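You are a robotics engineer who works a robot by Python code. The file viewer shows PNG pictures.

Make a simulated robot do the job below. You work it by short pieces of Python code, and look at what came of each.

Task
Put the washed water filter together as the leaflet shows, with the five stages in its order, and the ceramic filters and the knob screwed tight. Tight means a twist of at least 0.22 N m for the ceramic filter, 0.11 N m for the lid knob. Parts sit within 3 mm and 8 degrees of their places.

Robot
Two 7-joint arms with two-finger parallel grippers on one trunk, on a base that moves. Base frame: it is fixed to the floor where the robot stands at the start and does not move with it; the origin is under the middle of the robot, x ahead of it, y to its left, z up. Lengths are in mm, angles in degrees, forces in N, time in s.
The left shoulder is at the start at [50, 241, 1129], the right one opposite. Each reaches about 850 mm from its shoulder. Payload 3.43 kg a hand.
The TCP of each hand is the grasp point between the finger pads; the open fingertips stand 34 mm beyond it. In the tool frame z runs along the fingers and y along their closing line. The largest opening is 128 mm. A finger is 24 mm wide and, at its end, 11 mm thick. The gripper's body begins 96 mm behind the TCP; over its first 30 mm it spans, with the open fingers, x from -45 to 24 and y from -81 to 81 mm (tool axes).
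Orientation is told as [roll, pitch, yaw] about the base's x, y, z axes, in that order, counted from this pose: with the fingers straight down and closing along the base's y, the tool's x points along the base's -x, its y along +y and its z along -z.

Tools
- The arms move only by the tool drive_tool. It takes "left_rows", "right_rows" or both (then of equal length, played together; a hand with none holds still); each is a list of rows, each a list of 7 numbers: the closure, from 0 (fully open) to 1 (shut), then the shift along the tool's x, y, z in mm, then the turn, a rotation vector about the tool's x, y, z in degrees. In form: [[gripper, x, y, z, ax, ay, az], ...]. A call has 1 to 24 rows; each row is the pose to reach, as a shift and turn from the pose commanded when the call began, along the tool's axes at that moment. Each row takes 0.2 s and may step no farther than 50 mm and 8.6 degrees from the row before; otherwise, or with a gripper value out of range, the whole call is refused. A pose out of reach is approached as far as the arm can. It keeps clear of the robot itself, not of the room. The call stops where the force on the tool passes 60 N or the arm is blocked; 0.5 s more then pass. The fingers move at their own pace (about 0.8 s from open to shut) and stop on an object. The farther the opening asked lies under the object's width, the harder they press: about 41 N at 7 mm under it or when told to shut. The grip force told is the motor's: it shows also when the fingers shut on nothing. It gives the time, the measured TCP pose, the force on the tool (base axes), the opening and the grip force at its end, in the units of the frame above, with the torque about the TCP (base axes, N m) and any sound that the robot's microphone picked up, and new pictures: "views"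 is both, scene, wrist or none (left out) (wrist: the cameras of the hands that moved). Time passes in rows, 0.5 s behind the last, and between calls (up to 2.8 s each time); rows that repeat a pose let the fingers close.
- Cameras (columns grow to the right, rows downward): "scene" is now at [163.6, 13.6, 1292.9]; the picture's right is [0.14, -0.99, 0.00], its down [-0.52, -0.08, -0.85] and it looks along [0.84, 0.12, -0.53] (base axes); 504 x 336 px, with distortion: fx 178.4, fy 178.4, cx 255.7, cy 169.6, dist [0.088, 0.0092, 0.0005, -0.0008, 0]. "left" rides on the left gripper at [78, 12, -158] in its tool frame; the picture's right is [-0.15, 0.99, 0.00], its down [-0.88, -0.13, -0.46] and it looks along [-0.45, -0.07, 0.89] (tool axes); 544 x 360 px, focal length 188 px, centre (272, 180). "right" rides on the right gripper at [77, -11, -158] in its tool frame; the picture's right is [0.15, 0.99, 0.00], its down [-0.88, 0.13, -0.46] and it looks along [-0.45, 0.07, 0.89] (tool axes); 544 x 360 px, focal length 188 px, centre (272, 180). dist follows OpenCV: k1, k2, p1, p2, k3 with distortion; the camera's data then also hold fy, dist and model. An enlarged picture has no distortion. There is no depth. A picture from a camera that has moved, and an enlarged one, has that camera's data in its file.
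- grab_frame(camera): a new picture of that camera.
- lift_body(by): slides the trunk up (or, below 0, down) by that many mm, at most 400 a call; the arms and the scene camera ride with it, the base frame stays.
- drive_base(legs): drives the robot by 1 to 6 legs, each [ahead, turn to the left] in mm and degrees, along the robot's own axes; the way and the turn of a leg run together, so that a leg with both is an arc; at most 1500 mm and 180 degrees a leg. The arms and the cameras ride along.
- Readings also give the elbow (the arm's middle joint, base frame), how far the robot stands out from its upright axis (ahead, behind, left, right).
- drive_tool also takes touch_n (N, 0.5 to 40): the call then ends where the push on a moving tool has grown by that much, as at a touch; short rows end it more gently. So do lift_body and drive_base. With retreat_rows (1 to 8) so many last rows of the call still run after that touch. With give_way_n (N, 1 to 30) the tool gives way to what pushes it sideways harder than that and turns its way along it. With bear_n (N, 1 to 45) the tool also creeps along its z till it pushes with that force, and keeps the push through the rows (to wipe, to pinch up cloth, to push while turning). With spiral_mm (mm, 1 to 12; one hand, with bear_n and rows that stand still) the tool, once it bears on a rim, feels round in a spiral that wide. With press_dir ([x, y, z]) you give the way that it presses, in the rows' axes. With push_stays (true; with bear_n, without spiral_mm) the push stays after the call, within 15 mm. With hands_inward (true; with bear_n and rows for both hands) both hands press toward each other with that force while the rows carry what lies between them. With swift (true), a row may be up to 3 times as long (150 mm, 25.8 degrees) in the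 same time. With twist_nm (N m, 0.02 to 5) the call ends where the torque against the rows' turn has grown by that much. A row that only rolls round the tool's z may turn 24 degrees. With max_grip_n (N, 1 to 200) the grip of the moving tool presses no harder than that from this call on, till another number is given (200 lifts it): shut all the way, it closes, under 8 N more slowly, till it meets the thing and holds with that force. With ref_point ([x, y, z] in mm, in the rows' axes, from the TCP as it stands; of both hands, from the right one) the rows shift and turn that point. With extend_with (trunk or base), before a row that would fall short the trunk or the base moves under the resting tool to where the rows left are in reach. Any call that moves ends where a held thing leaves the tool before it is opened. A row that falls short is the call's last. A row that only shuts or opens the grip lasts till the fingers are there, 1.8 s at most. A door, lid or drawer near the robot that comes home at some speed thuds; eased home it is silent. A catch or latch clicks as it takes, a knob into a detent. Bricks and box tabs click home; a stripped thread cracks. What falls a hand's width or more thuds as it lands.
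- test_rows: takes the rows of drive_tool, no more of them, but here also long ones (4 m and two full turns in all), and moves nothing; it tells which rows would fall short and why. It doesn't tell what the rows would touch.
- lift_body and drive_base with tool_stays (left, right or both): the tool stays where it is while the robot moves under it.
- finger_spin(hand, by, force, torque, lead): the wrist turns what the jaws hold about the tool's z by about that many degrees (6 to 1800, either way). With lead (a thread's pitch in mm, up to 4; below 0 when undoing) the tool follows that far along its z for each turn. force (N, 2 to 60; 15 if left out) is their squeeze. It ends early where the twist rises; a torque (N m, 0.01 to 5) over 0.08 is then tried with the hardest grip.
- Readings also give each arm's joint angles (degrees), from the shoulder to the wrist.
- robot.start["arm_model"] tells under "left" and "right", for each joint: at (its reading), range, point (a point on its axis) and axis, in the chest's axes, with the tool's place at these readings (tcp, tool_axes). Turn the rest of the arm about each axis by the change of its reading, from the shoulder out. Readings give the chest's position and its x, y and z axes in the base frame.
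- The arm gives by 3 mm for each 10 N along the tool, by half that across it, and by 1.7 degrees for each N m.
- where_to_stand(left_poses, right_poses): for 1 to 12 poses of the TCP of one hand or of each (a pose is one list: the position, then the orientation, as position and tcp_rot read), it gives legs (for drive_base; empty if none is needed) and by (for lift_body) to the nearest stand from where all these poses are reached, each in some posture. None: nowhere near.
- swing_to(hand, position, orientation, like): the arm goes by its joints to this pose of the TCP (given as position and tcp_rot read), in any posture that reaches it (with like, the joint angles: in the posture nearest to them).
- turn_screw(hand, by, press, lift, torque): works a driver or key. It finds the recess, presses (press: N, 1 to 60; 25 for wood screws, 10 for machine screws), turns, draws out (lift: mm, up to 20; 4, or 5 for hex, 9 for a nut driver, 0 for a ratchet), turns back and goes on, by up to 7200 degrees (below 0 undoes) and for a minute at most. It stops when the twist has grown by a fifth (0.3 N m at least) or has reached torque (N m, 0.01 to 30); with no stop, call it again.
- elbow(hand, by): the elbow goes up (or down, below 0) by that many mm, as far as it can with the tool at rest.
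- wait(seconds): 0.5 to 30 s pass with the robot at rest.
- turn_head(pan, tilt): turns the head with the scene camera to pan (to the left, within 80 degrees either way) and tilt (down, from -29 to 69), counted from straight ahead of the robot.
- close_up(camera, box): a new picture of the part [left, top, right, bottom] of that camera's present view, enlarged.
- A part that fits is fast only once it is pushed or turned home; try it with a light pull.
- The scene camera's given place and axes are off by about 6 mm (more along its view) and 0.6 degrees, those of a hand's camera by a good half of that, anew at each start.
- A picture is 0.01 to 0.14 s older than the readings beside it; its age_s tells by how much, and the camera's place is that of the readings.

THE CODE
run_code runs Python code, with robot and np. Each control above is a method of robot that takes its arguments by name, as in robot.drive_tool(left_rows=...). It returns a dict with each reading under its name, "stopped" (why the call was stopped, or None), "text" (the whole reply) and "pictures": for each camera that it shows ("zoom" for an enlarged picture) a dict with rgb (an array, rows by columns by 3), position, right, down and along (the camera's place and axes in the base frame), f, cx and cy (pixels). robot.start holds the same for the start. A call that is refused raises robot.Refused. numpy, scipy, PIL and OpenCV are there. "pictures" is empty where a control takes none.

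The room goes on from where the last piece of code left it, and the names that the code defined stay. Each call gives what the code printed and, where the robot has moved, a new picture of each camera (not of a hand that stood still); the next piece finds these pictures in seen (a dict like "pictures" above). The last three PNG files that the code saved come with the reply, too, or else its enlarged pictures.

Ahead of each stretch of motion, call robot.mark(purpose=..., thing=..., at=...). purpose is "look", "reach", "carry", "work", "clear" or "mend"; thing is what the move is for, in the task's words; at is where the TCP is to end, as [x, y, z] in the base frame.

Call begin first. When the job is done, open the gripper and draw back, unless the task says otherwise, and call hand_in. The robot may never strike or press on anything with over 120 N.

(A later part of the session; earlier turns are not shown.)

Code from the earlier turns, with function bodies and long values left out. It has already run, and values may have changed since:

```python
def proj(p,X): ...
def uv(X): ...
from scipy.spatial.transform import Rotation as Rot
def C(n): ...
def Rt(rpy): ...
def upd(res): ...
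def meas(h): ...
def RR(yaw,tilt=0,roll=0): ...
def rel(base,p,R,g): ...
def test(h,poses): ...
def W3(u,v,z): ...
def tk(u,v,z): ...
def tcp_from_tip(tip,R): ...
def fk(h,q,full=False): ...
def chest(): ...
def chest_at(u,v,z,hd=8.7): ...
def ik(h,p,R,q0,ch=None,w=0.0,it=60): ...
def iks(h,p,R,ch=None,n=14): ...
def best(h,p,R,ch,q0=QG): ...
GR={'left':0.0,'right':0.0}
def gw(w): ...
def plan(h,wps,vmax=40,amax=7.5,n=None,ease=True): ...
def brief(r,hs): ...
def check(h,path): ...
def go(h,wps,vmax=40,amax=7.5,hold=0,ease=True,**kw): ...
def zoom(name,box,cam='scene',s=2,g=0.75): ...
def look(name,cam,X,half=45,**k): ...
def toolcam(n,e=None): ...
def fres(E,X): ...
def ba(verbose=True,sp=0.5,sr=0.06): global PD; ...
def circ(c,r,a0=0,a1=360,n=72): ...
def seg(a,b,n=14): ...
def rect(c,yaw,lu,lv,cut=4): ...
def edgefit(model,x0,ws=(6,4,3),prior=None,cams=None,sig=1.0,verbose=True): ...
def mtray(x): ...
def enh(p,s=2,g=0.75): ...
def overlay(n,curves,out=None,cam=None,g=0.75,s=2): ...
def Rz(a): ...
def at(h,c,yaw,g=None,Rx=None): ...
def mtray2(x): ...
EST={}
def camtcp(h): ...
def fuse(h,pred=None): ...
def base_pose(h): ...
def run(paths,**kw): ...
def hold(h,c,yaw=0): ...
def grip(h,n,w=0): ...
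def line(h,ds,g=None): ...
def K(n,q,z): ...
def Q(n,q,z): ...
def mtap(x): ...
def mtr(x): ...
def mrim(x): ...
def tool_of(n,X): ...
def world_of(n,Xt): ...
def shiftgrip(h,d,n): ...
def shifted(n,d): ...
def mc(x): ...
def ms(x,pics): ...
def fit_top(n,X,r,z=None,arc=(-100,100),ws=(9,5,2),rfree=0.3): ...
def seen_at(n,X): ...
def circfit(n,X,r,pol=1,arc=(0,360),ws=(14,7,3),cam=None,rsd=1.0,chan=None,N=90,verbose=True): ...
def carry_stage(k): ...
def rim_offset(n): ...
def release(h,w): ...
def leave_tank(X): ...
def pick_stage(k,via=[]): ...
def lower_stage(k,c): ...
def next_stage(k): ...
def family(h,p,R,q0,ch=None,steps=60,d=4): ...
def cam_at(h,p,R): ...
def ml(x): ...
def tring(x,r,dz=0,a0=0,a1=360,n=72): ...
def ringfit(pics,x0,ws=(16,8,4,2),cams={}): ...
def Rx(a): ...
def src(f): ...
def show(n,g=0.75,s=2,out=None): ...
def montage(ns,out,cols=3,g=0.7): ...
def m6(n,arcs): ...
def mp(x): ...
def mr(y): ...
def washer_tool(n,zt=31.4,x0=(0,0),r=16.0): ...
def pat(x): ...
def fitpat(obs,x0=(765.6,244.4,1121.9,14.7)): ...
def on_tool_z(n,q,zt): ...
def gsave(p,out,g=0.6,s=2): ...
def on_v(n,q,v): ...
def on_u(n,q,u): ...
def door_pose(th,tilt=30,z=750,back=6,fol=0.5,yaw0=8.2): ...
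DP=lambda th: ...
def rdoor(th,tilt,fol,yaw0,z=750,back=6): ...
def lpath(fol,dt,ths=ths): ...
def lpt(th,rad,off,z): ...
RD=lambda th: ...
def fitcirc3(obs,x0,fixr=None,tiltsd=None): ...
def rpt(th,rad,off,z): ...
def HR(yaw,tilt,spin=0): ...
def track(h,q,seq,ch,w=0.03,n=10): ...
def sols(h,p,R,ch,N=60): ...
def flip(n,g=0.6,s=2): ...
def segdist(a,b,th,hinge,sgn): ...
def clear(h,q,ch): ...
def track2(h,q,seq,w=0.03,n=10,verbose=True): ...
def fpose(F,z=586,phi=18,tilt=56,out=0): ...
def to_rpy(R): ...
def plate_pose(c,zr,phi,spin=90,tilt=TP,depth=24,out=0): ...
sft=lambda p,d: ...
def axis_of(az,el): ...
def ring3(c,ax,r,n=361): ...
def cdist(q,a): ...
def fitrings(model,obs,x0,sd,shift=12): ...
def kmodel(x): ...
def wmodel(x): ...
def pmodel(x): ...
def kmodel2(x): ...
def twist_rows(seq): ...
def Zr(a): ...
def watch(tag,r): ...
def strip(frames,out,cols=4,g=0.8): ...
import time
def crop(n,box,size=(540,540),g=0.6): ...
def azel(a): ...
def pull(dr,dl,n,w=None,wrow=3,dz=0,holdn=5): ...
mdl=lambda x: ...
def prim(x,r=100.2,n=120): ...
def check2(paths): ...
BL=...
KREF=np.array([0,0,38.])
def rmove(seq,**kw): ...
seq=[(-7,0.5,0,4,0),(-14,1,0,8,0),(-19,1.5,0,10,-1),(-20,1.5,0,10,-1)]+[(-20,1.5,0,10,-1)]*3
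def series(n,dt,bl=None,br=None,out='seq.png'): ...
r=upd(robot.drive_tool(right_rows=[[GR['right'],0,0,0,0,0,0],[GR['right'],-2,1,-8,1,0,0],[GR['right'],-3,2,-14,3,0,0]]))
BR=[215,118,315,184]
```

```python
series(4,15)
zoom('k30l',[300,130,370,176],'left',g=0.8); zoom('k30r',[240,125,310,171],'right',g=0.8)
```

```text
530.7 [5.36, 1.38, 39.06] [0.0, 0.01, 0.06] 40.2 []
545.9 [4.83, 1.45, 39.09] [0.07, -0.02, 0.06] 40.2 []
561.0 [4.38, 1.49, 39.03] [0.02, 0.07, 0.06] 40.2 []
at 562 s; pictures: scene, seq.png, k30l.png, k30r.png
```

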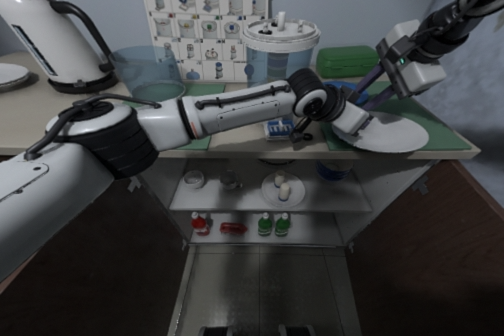

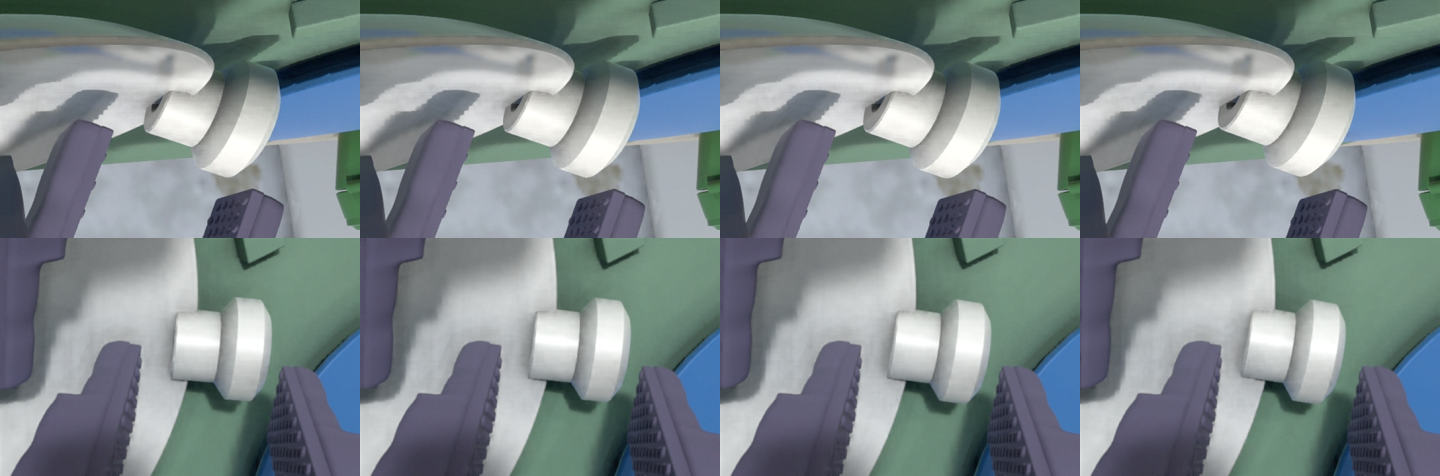

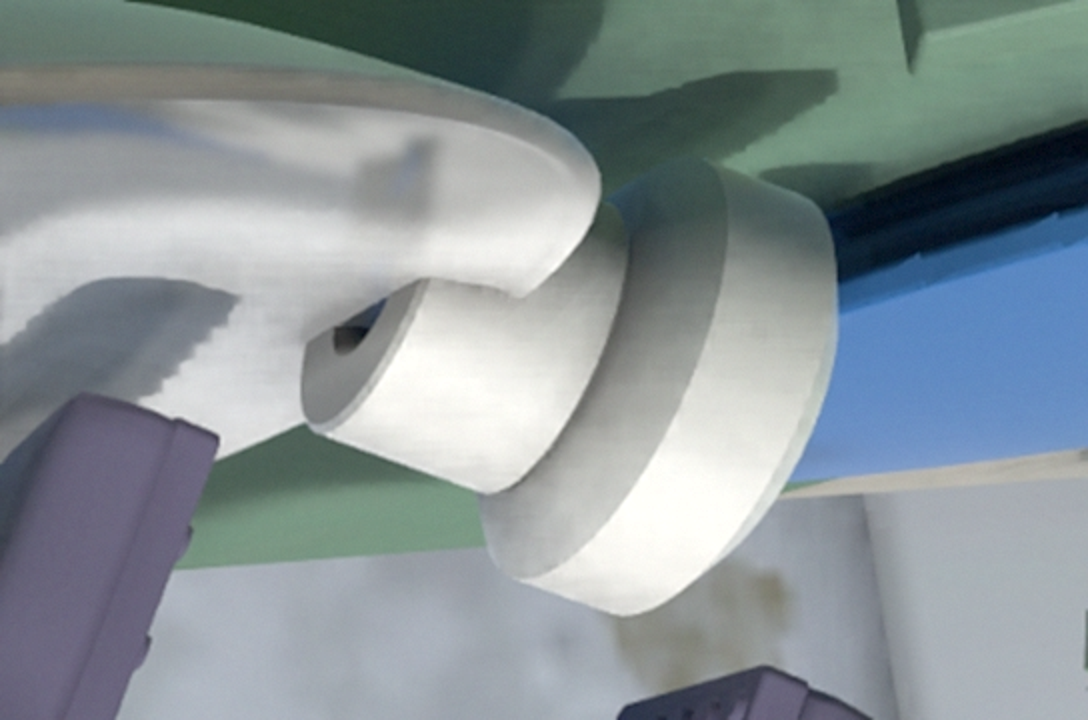

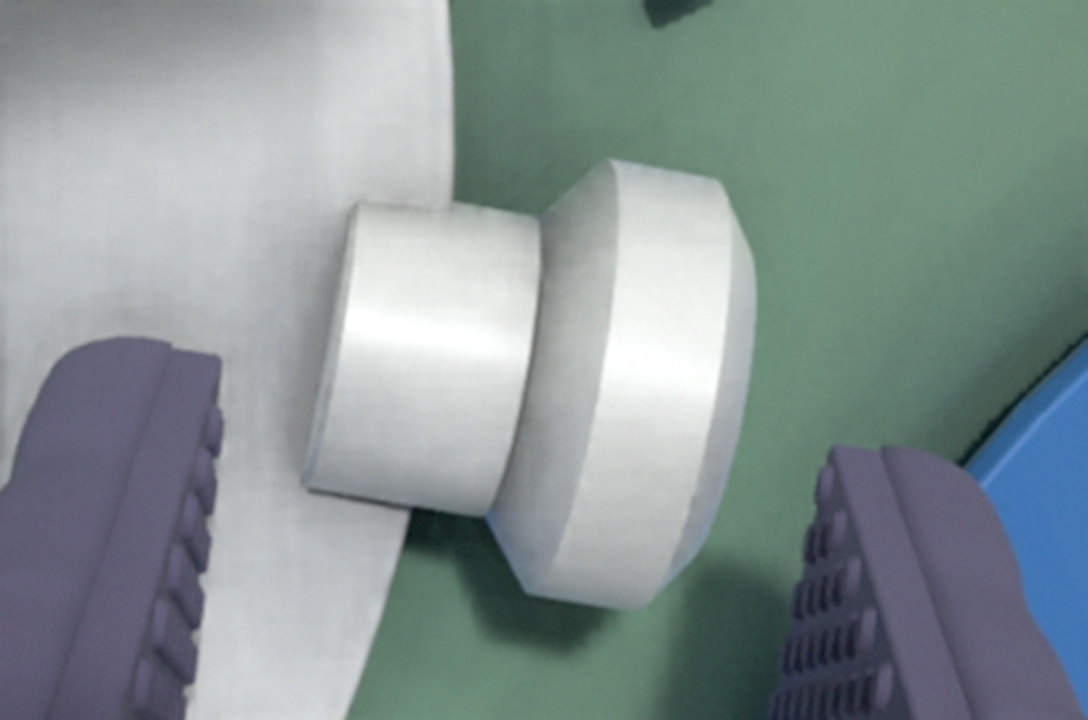

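```python
fuse('right'); fuse('left')
obs=[('k30l','C',[(428,282),(405,335),(370,395),(335,428),(315,430),(302,385)]),('k30l','J',[(622,222),(628,265),(605,355),(560,435),(515,485),(490,494)]),('k30l','A',[(700,160),(722,185),(724,270),(695,380),(640,480),(580,552),(530,579),(500,565)]),('k30l','B',[(815,205),(833,260),(834,330),(800,450),(740,545),(680,595),(630,616)]),
('k30r','A',[(613,160),(618,230),(606,370),(580,495),(545,593)]),('k30r','B',[(720,180),(730,240),(718,380),(690,515),(648,604)]),('k30r','J',[(539,218),(538,300),(520,410),(490,512)]),('k30r','C',[(358,203),(348,300),(330,400),(312,487)])]
KX=fitrings(kmodel2,obs,[744,-72,929,17,27,8.3,4.3,17.7,10.9],[20,20,20,30,30,.3,.3,.3,.2],shift=8)
kb=W3(*KX[:3]); ax=axis_of(KX[3],KX[4])
print('tool coords: head bottom',tool_of('k30r',kb).round(1),'head top',tool_of('k30r',kb+ax*11).round(1),'stem end',tool_of('k30r',kb-ax*KX[7]).round(1))
print('inner finger corner in left picture',(proj(C('k30l'),world_of('k30r',[12,-21.4,34.4]))*2).round(),'seen',(218,437),'in own',(proj(C('k30r'),world_of('k30r',[12,-21.4,34.4]))*2).round(),(221,357))
```

```text
right est [723.5  13.  968.3] uv [718.  -90.3 968.3] read-est [ 1.2  0.8 -0.1] cam-est [-0.9 -0.6  0.1]
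left est [660.7  21.6 944.4] uv [657.  -72.8 944.4] read-est [ 0.1  0.6 -1.2] cam-est [-0.1 -0.5  1. ]
[742.  -75.  928.9  16.5  26.1   8.    4.4  17.6  10.9] {'k30l': [6.0, 6.0], 'k30r': [-32.0, -24.0]} rms 1.48
tool coords: head bottom [ 7.8  5.7 48.2] head top [ 7.3 16.7 48.9] stem end [  8.6 -11.9  47.1]
inner finger corner in left picture [[200. 382.]] seen (218, 437) in own [[221. 352.]] (221, 357)
at 565 s; pictures: none, as the robot has not moved
```

```python
robot.mark(purpose='work',thing='lid knob',at=list(map(float,(EST['right'][0]+EST['right'][1]@np.array([9,10,12.])).round())))
rows=[[gw(38),6,0,4,0,0,1],[gw(35),9,0,12,0,0,2.5],[1.0,9,0,12,0,0,2.5]]
for s in (4,9,14,19,24,28,28,28,28,28,28):
    Rr=Rot.from_rotvec(np.radians([-3*s/28,0,2.5])); t=np.array([9,s,12-2*s/28])+KREF-Rr.apply(KREF); rows.append([1.0,*map(float,t),-3*s/28,0,2.5])
r=upd(robot.drive_tool(right_rows=rows)); GR['right']=1.0; brief(r,['right']); R=Rt(r['right_tcp_rot']); print((R.T@np.array(r['right_mean force'])).round(1),(R.T@np.array(r['right_torque'])).round(2),r['left_contact_force'])
BR=[225,118,325,184]
zoom('k31l',BL,'left',g=0.8); zoom('k31r',BR,'right',g=0.8)
```

```text
right pos [735.3, 27.8, 960.6] uv [731.7 -77.4 960.6] rot [28.8, 0.3, -65.3] F [-21.1, -6.7, -7.2] T [0.02, 0.64, -0.23] w 29.1 gf 41.6 q [ 118.   44. -117.   80.  -77.   59.  -72.]
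t 568.9 stopped: None ["right joints allow a turn about the tool's z of: [250.0, -100.0]", 'stops so far: 1']
[  2.3 -20.9  -5.2] [0.57 0.14 0.34] [19.5, 2.8, 38.6]
at 569 s; pictures: scene, right, left, k31l.png, k31r.png
```

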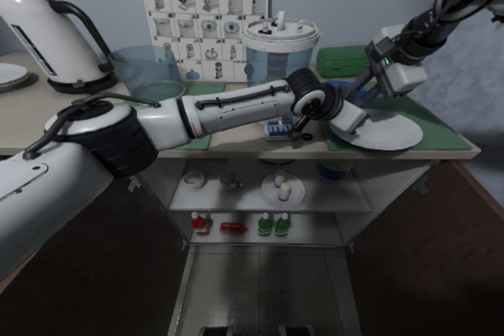

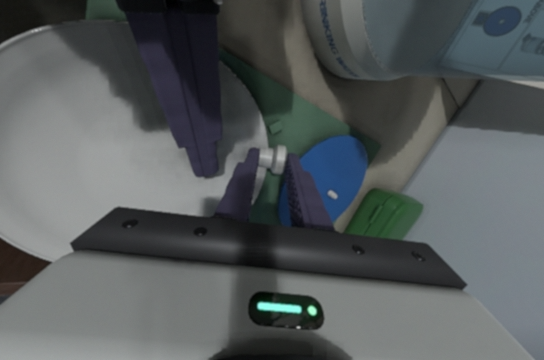

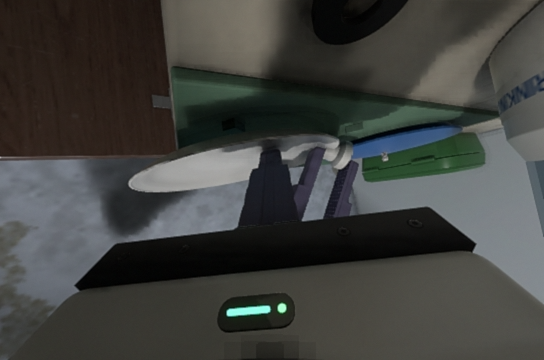

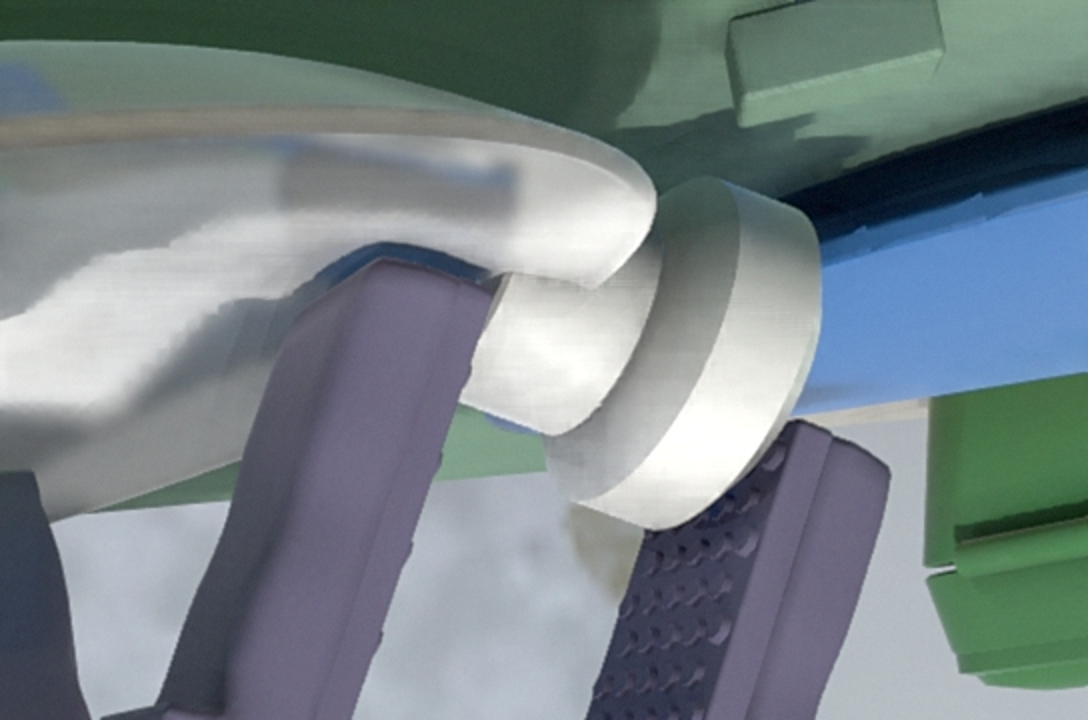

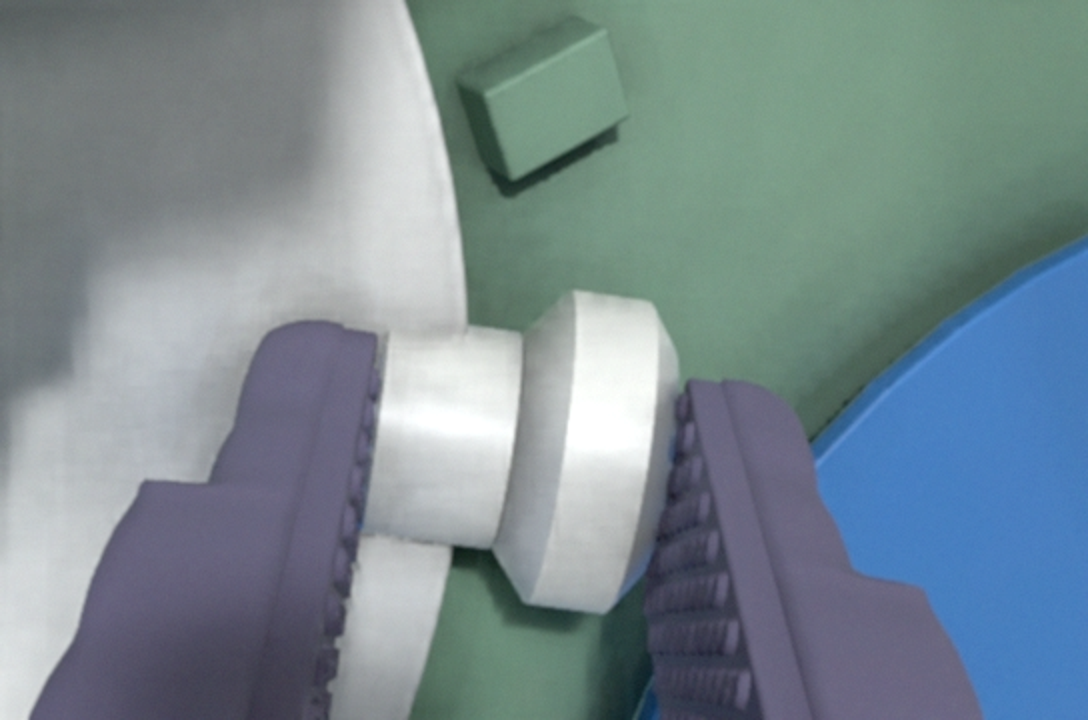

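```python
r=rmove([(s,-3.0*s/24,0,0,-1.5*s/24) for s in (4,8,12,16,20,24)]+[(24,-3.0,0,0,-1.5)]*10)
zoom('k32l',BL,'left',g=0.8); zoom('k32r',BR,'right',g=0.8)
```

```text
right pos [760.9, 42.8, 991.7] uv [759.2 -66.2 991.7] rot [34.3, -0.3, -65.1] F [0.5, 0.6, 0.1] T [-0.01, 0.01, 0.02] w 0.1 gf 29.1 q [ 118.   41. -115.   76.  -78.   57.  -74.]
t 571.5 stopped: stopped in row 11 (right hand): the held thing left the tool; the commanded pose is now the measured one ["right joints allow a turn about the tool's z of: [250.0, -100.0]", 'stops so far: 1', 'stopped in row 11 (right hand): the held thing left the tool; the commanded pose is now the measured one']
R force in tool axes [-0.4 -7.   6.9] torque [ 0.01  0.01 -0.02] L [653.9 -73.9 942. ] [0.7, 0.6, 37.2]
at 572 s; pictures: scene, right, left, k32l.png, k32r.png
```

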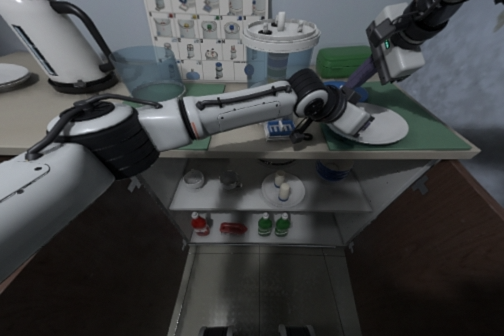

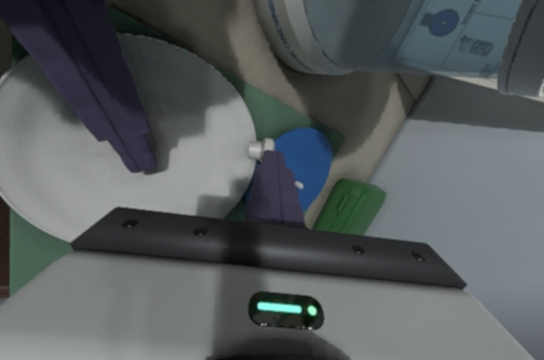

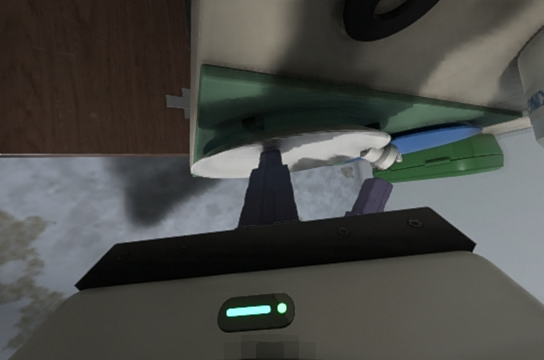

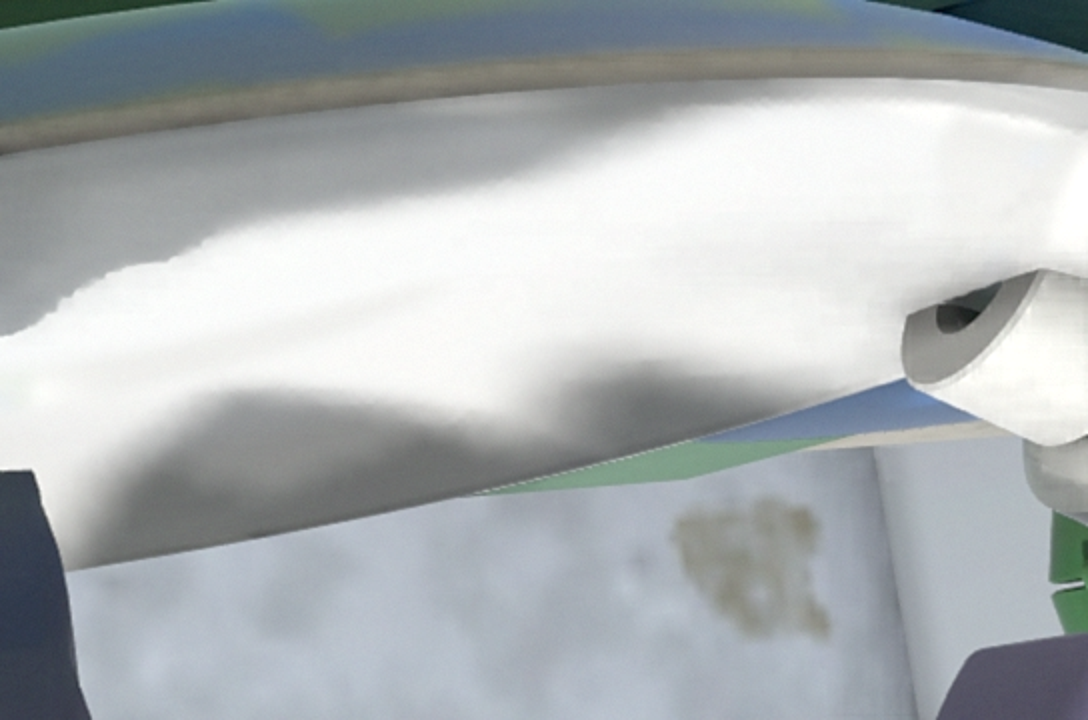

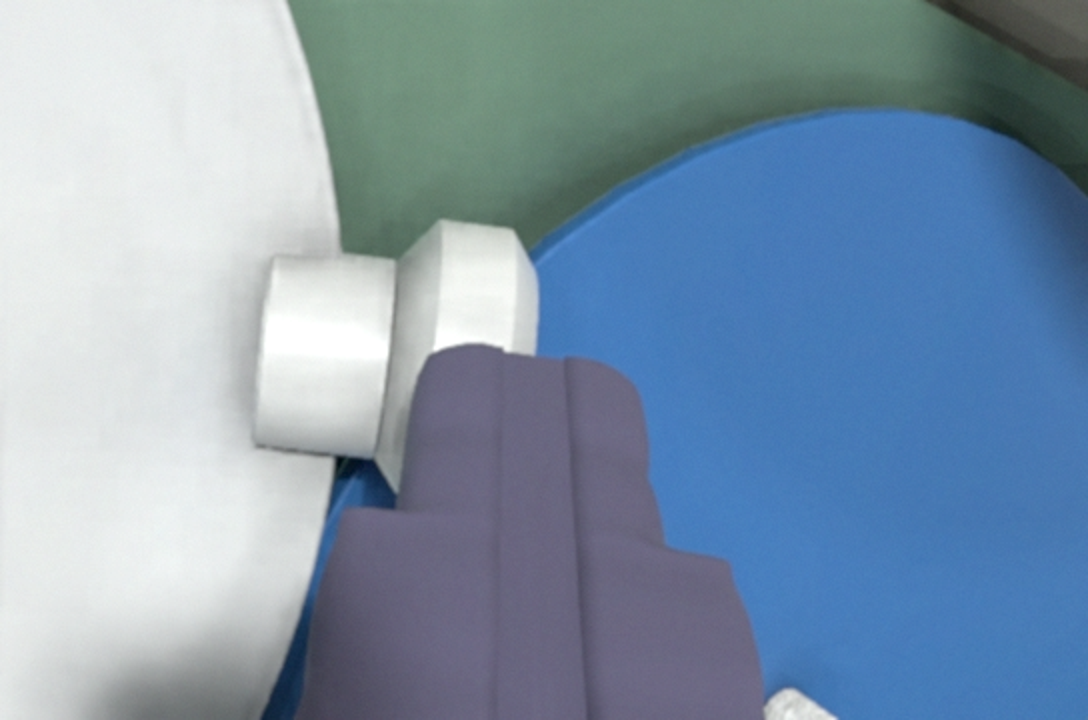

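```python
EST.clear(); fuse('left'); fuse('right'); GR['right']=1.0
zoom('p33r',[0,20,380,271],'right',g=0.8); zoom('p33l',[170,50,510,275],'left',g=0.8); zoom('p33s',[300,65,440,158],'scene',g=0.8)
```

```text
left est [657.6  20.3 942.8] uv [653.8 -73.7 942.8] read-est [ 0.2 -0.2 -0.8] cam-est [-0.2  0.2  0.6]
right est [760.6  42.3 991.6] uv [758.9 -66.7 991.6] read-est [0.3 0.5 0.1] cam-est [-0.2 -0.4 -0.1]
at 577 s; pictures: p33r.png, p33l.png, p33s.png
```

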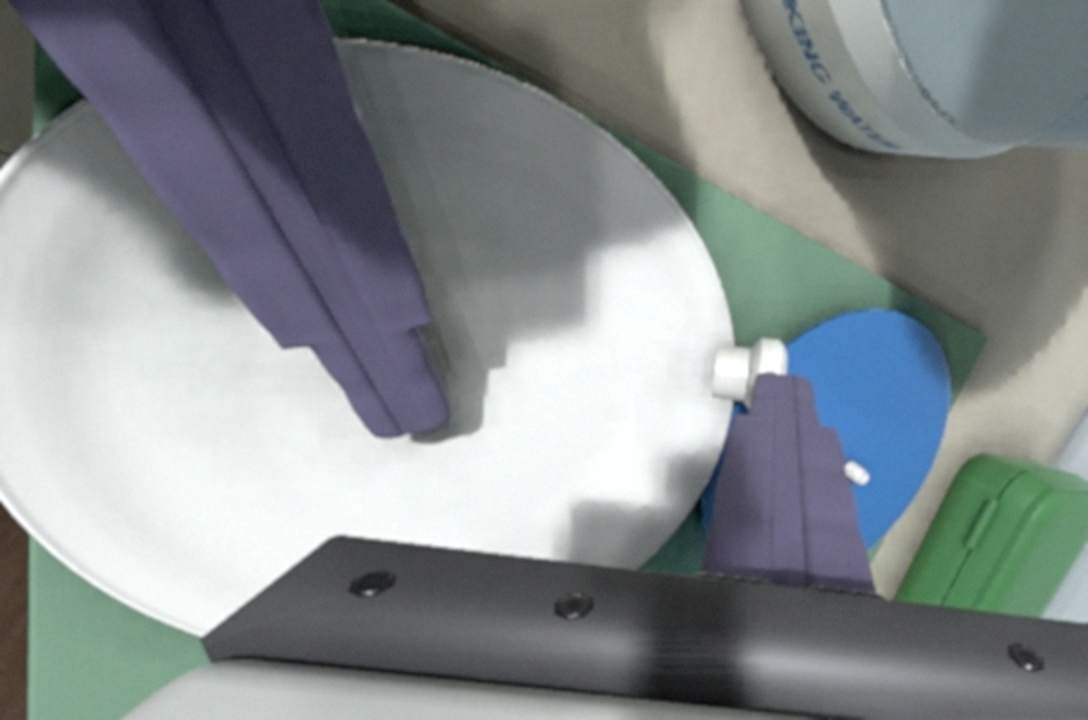

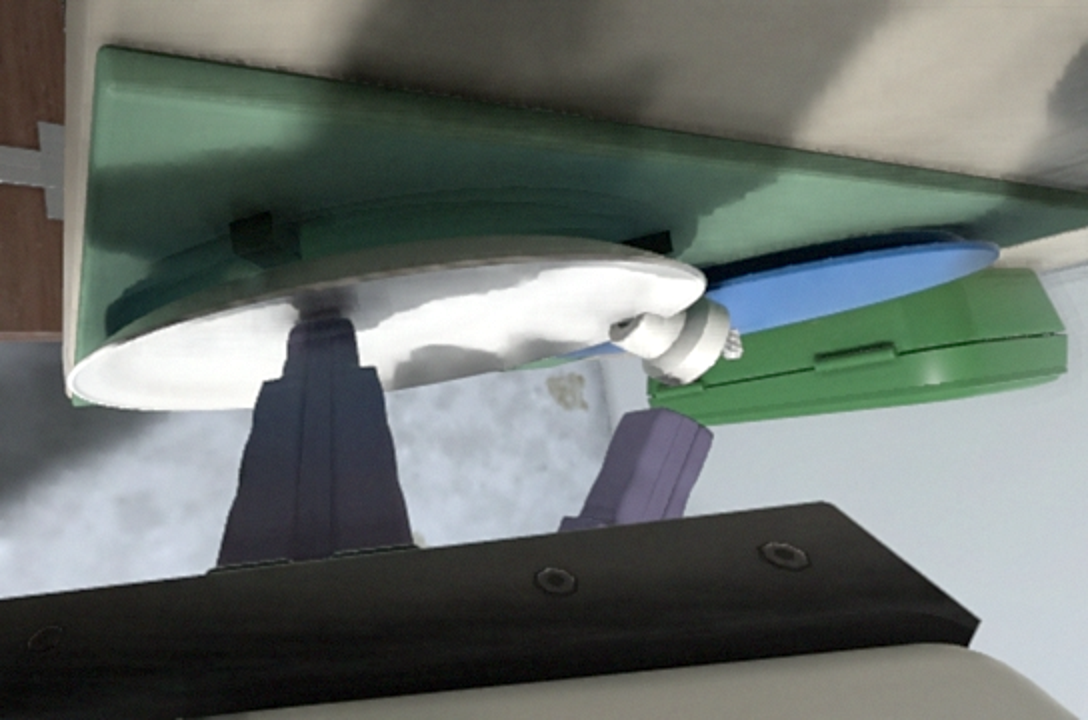

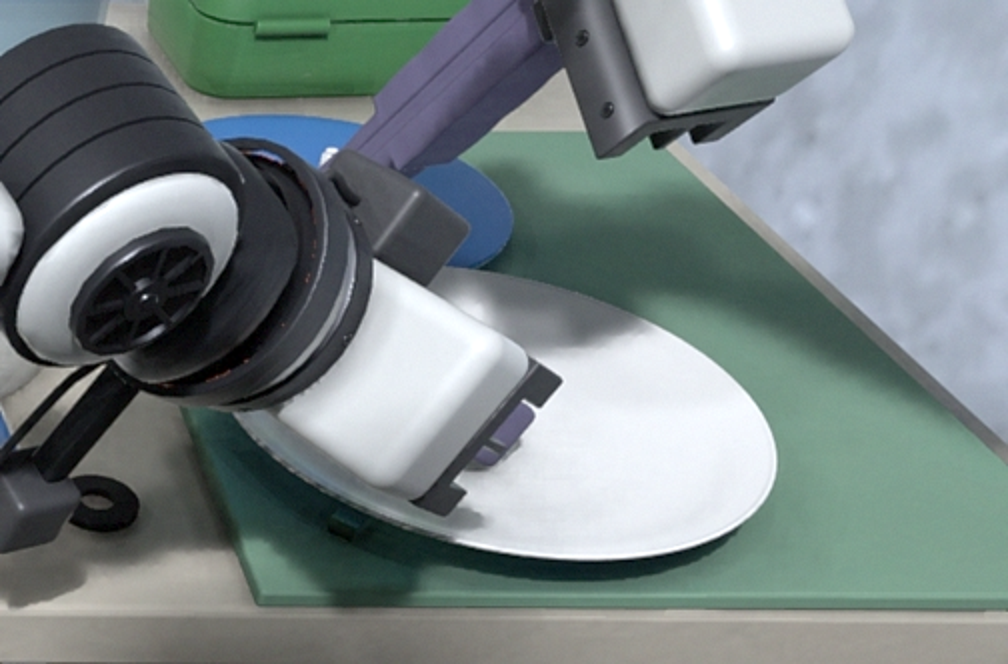

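```python
BR=[235,125,295,165]; BL=[345,125,425,178]
def kdepth(p):
    a=p['rgb'].astype(float); w=(a.min(2)>0.55*np.percentile(a.min(2),90))
    # rim edge above the knob, and the head's outer end
    rows=np.where(w[:,300:].sum(1)>=0)[0]; edge=np.array([np.where(w[y])[0].max() if w[y].any() else 0 for y in range(w.shape[0])])
    return edge
def track(n,dt):
    FL=[];FR=[];t0=time.time()
    for k in range(n):
        r=upd(robot.wait(seconds=dt)); h=[l for l in r['text'].split('\n') if 'heard' in l]
        FR.append(robot.close_up(camera='right',box=BR)['pictures']['zoom'])
        if h: print(r['clock'],h)
    print('real',round(time.time()-t0),'clock',r['clock'],r['left_mean force']); return FR
FR=track(12,15); strip(FR,'seq.png')
```

```text
real 350 clock 760.5 [0.34, 0.82, 38.44]
at 760 s; pictures: scene, seq.png
```

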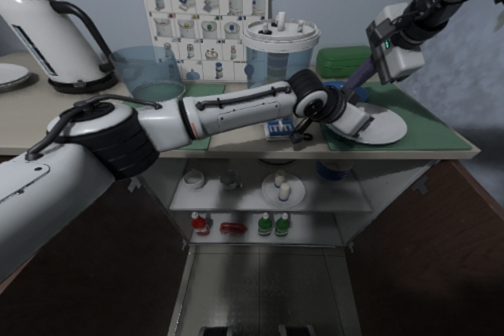

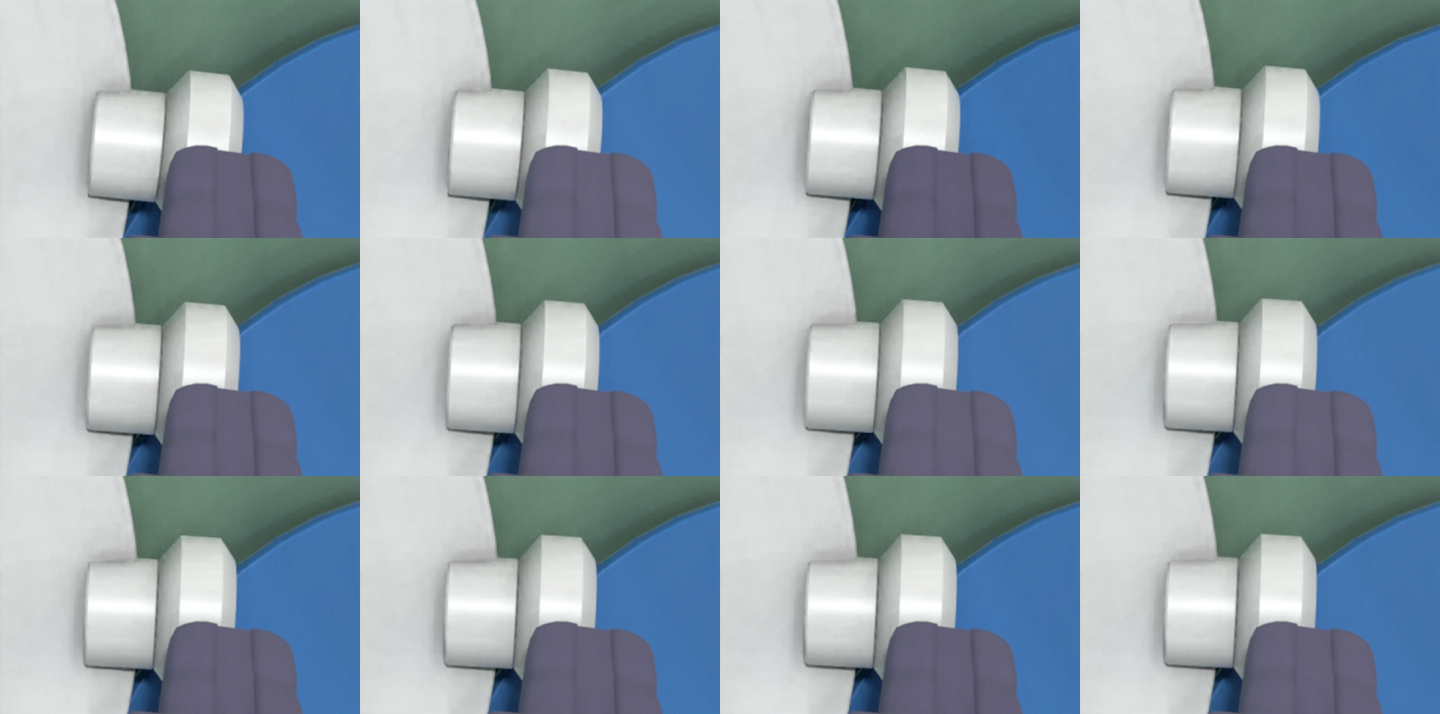

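```python
zoom('k34l',[345,120,425,173],'left',g=0.8); zoom('k34r',[228,118,308,171],'right',g=0.8)
obs=[('p33r','R',[(0,165),(75,100),(340,39),(450,57),(560,101),(660,180),(715,270),(734,340),(722,455),(695,520),(650,568),(200,637),(100,590),(30,535)]),
('p33s','R',[(450,267),(560,287),(660,327),(740,385),(777,460),(750,518),(680,553),(580,560),(480,550),(330,495),(240,418)]),
('p33l','R',[(68,385),(110,352),(200,318),(300,290),(420,265),(560,251),(660,260),(704,280),(690,305),(560,355),(390,392),(250,408),(130,408)])]
PX=fitrings(pmodel,obs,[678,-100,928,0.5,0.5,100.2],[20,20,20,10,10,0.5],shift=5)
nP=Rot.from_euler('xy',PX[3:5],degrees=True).as_matrix()[:,2]; print('normal',azel(nP))
print('left tips',uv(EST['left'][0]+EST['left'][1]@np.array([12,0,34.4])))
```

```text
[684.2 -98.5 930.6  -0.9  -0.3  98.7] {'p33l': [3.0, -2.0], 'p33r': [3.0, 3.0], 'p33s': [6.0, 3.0]} rms 1.07
normal (np.float64(98.0), np.float64(89.1))
left tips [664.8 -94.2 914.8]
at 760 s; pictures: k34l.png, k34r.png
```

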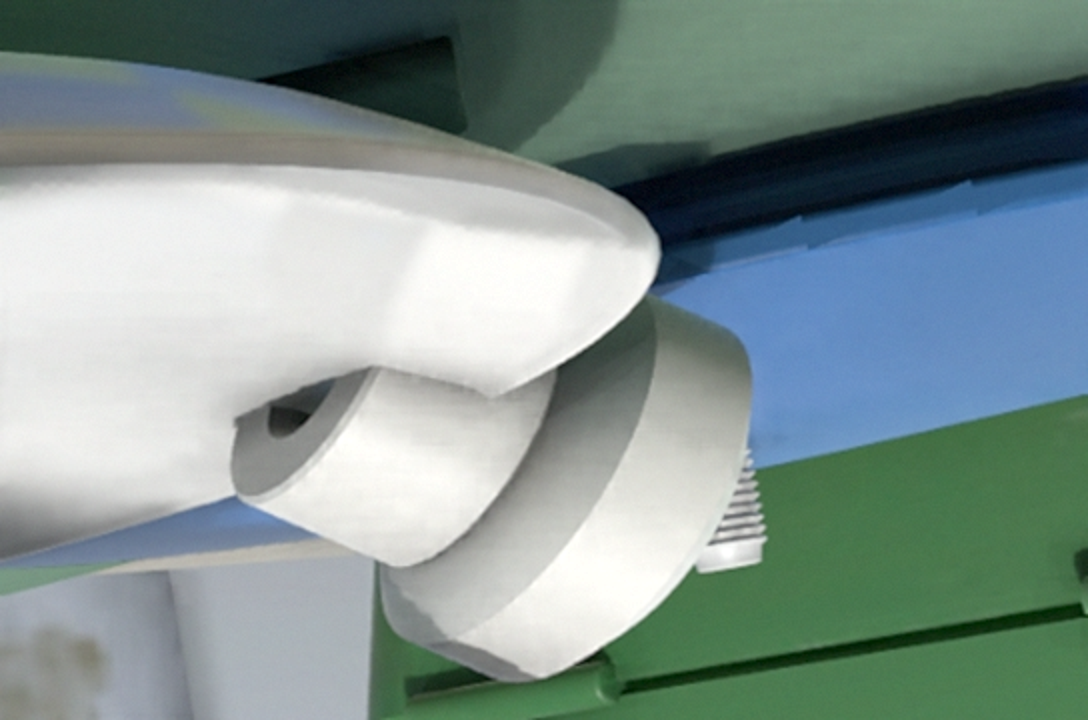

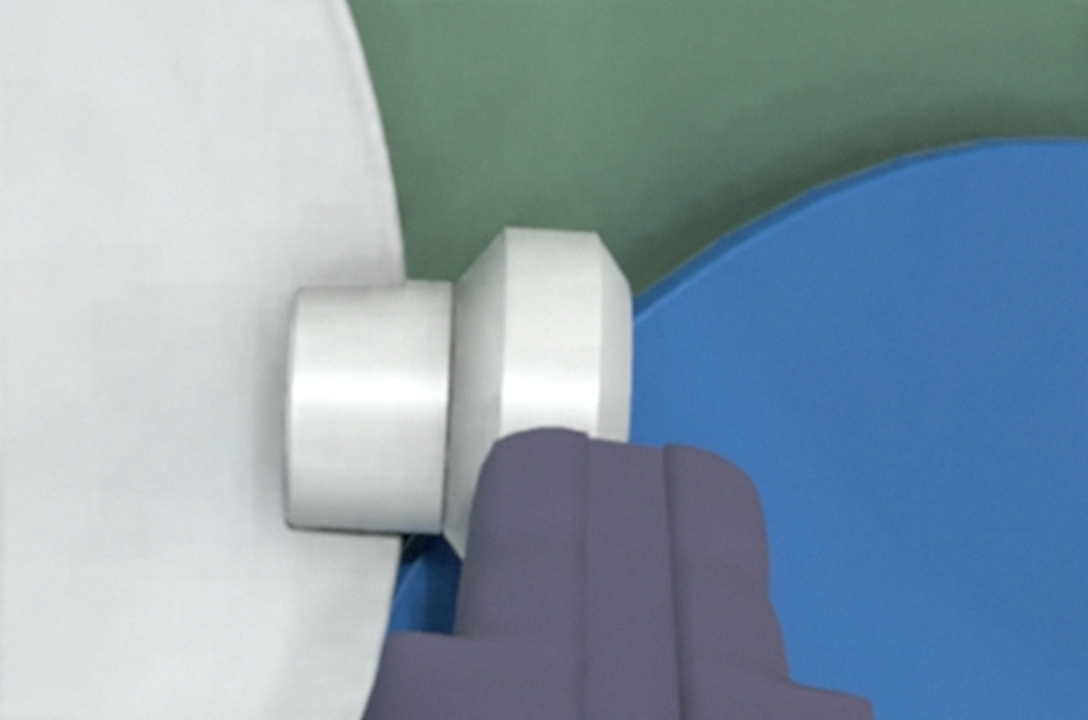

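```python
obs=[('k34l','C',[(378,368),(345,420),(305,470),(265,498),(240,495),(232,450)]),('k34l','J',[(556,375),(540,440),(495,505),(445,552),(410,567)]),('k34l','A',[(650,297),(657,335),(640,420),(590,520),(520,600),(460,640),(420,645),(388,620)]),('k34l','B',[(735,335),(750,375),(745,440),(710,530),(650,615),(590,660),(540,681)]),
('k34r','A',[(506,228),(505,300),(502,400)]),('k34r','B',[(597,235),(601,310),(599,400)]),('k34r','J',[(452,282),(451,360),(447,450),(442,532)]),('k34r','C',[(298,290),(291,370),(288,450),(290,525)])]
KX=fitrings(kmodel2,obs,[786,-66,934,20,32,8.3,4.3,17.7,10.9],[20,20,20,30,30,.3,.3,.3,.2],shift=8)
kb=W3(*KX[:3]); ax=axis_of(KX[3],KX[4])
print('tool coords: head bottom',tool_of('k34r',kb).round(1),'head top',tool_of('k34r',kb+ax*11).round(1))
obs=[('k34r','R',[(640,325),(740,248),(830,196),(920,163),(1000,150),(1080,149),(395,610),(420,560)]),('p33r','R',[(800,338),(870,310),(920,325),(948,380),(945,440),(915,510),(880,545)]),('p33s','R',[(220,119),(290,115),(360,123),(480,172),(512,215),(495,252)]),('k34l','R',[(670,290),(810,247),(975,212),(1085,195),(760,470),(920,430),(1085,395)])]
LX=fitrings(pmodel,obs,[880,-98,920,0.1,0.1,85],[20,20,10,1,1,3],shift=5)
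low=ring3(kb,ax,16); j=low[:,2].argmin(); print('lowest point',uv(low[j]),'from lid centre',np.linalg.norm((low[j]-W3(*LX[:3]))[:2]).round(1))
```

```text
[782.9 -56.5 934.8  21.9  31.6   8.    4.3  17.8  10.8] {'k34l': [7.0, -1.0], 'k34r': [-3.0, -6.0]} rms 0.91
tool coords: head bottom [  3.2 -10.   61.8] head top [ 4.1  1.  62.2]
[875.5 -99.1 921.2  -1.1   0.2  88.3] {'k34l': [-0.0, -1.0], 'k34r': [0.0, 1.0], 'p33r': [2.0, -1.0], 'p33s': [-7.0, 4.0]} rms 1.05
lowest point [790.7 -53.3 921.1] from lid centre 96.4
at 760 s; pictures: none, as the robot has not moved
```

```python
KREF=np.array([0,0,34.4])
robot.mark(purpose='work',thing='lid knob',at=list(map(float,(EST['right'][0]+EST['right'][1]@np.array([3.5,1,12.])).round())))
seq=[(1,3,3,-3,4),(1,8,3.5,-4,6)]+[(1+0.105*(z-11.4),z,3.5,-4,6) for z in (11,14,17,20,23)]; seq+=[seq[-1]]*10
r=rmove(seq)
BL=[345,120,425,173]; BR=[230,125,310,178]
zoom('k35l',BL,'left',g=0.8); zoom('k35r',BR,'right',g=0.8)
```

```text
right pos [772.6, 50.2, 981.8] uv [771.9 -60.5 981.8] rot [28.2, -2.1, -61.8] F [-5.3, -3.5, 3.5] T [0.2, -0.19, 0.07] w 0.1 gf 30.3 q [ 114.   34. -113.   64.  -74.   63.  -83.]
t 763.9 stopped: None ["right joints allow a turn about the tool's z of: [260.0, -90.0]", 'stops so far: 1']
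R force in tool axes [ -0.   -4.6 -12.8] torque [-0.26  0.1  -0.01] L [652.2 -74.2 942. ] [0.8, -0.8, 35.9]
at 765 s; pictures: scene, right, k35l.png, k35r.png
```

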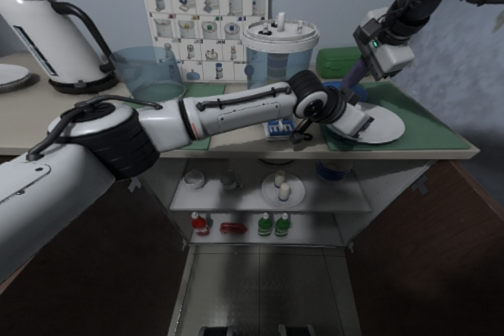

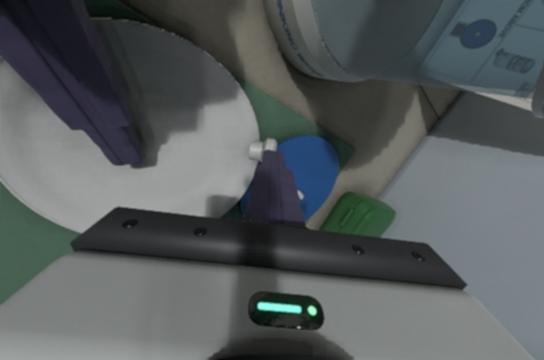

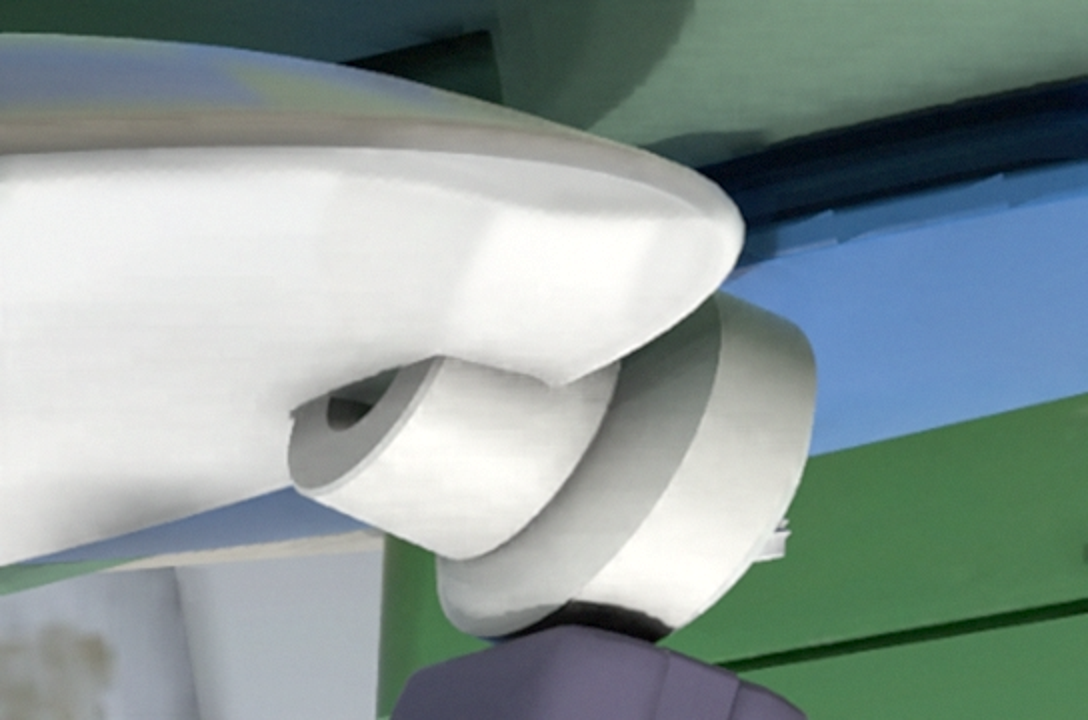

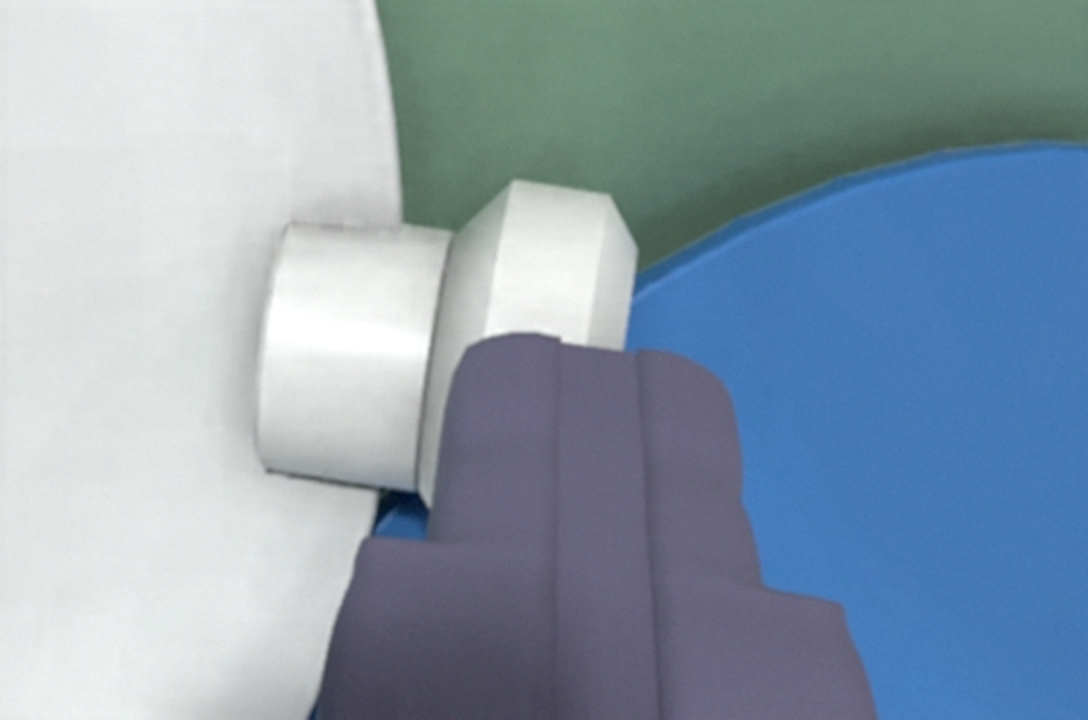

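```python
RL=EST['left'][1]; up=RL.T@np.array([0,0,1.])
robot.mark(purpose='mend',thing='dinner plate (hold it down)',at=list(map(float,W3(600,-105,958).round())))
r=upd(robot.drive_tool(left_rows=[[1,*map(float,up*z),0,0,0] for z in (8,18,26,30)],right_rows=[[1,0,0,-z,0,0,0] for z in (3,6,8,8)])); brief(r,['left','right'])
EST.clear(); fuse('left'); fuse('right')
zoom('p36r',[0,10,380,261],'right',g=0.8); zoom('p36l',[170,30,510,255],'left',g=0.8); zoom('p36s',[300,65,440,158],'scene',g=0.8)
for n in ['p36r','p36l','p36s']: overlay(n,[prim([688.5,-96.7,930.6,0.01,0.01],99.5)])
```

```text
left pos [658.8, 20.4, 942.9] uv [655.  -73.8 942.9] rot [0.1, -55.1, -53.7] F [0.2, 0.2, 2.8] T [-0.07, -0.06, 0.01] w 0.0 gf 31.5 q [ 87.  -7. -84.  64.  74. -40.  13.]
right pos [774.0, 49.3, 981.7] uv [773.1 -61.6 981.7] rot [27.8, -2.2, -61.6] F [-3.1, -3.1, 4.2] T [-0.11, 0.05, -0.05] w 0.1 gf 29.1 q [ 115.   34. -113.   64.  -74.   64.  -83.]
t 765.9 stopped: None ["left joints allow a turn about the tool's z of: [180.0, -170.0]", "right joints allow a turn about the tool's z of: [260.0, -90.0]", 'stops so far: 1']
left est [659.4  20.9 944.4] uv [655.7 -73.4 944.4] read-est [-0.6 -0.5 -1.5] cam-est [0.5 0.4 1.2]
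right est [772.6  49.  981.5] uv [771.7 -61.7 981.5] read-est [1.4 0.3 0.2] cam-est [-1.1 -0.3 -0.1]
at 767 s; pictures: scene, left, p36r.png, p36l.png, p36s.png
```

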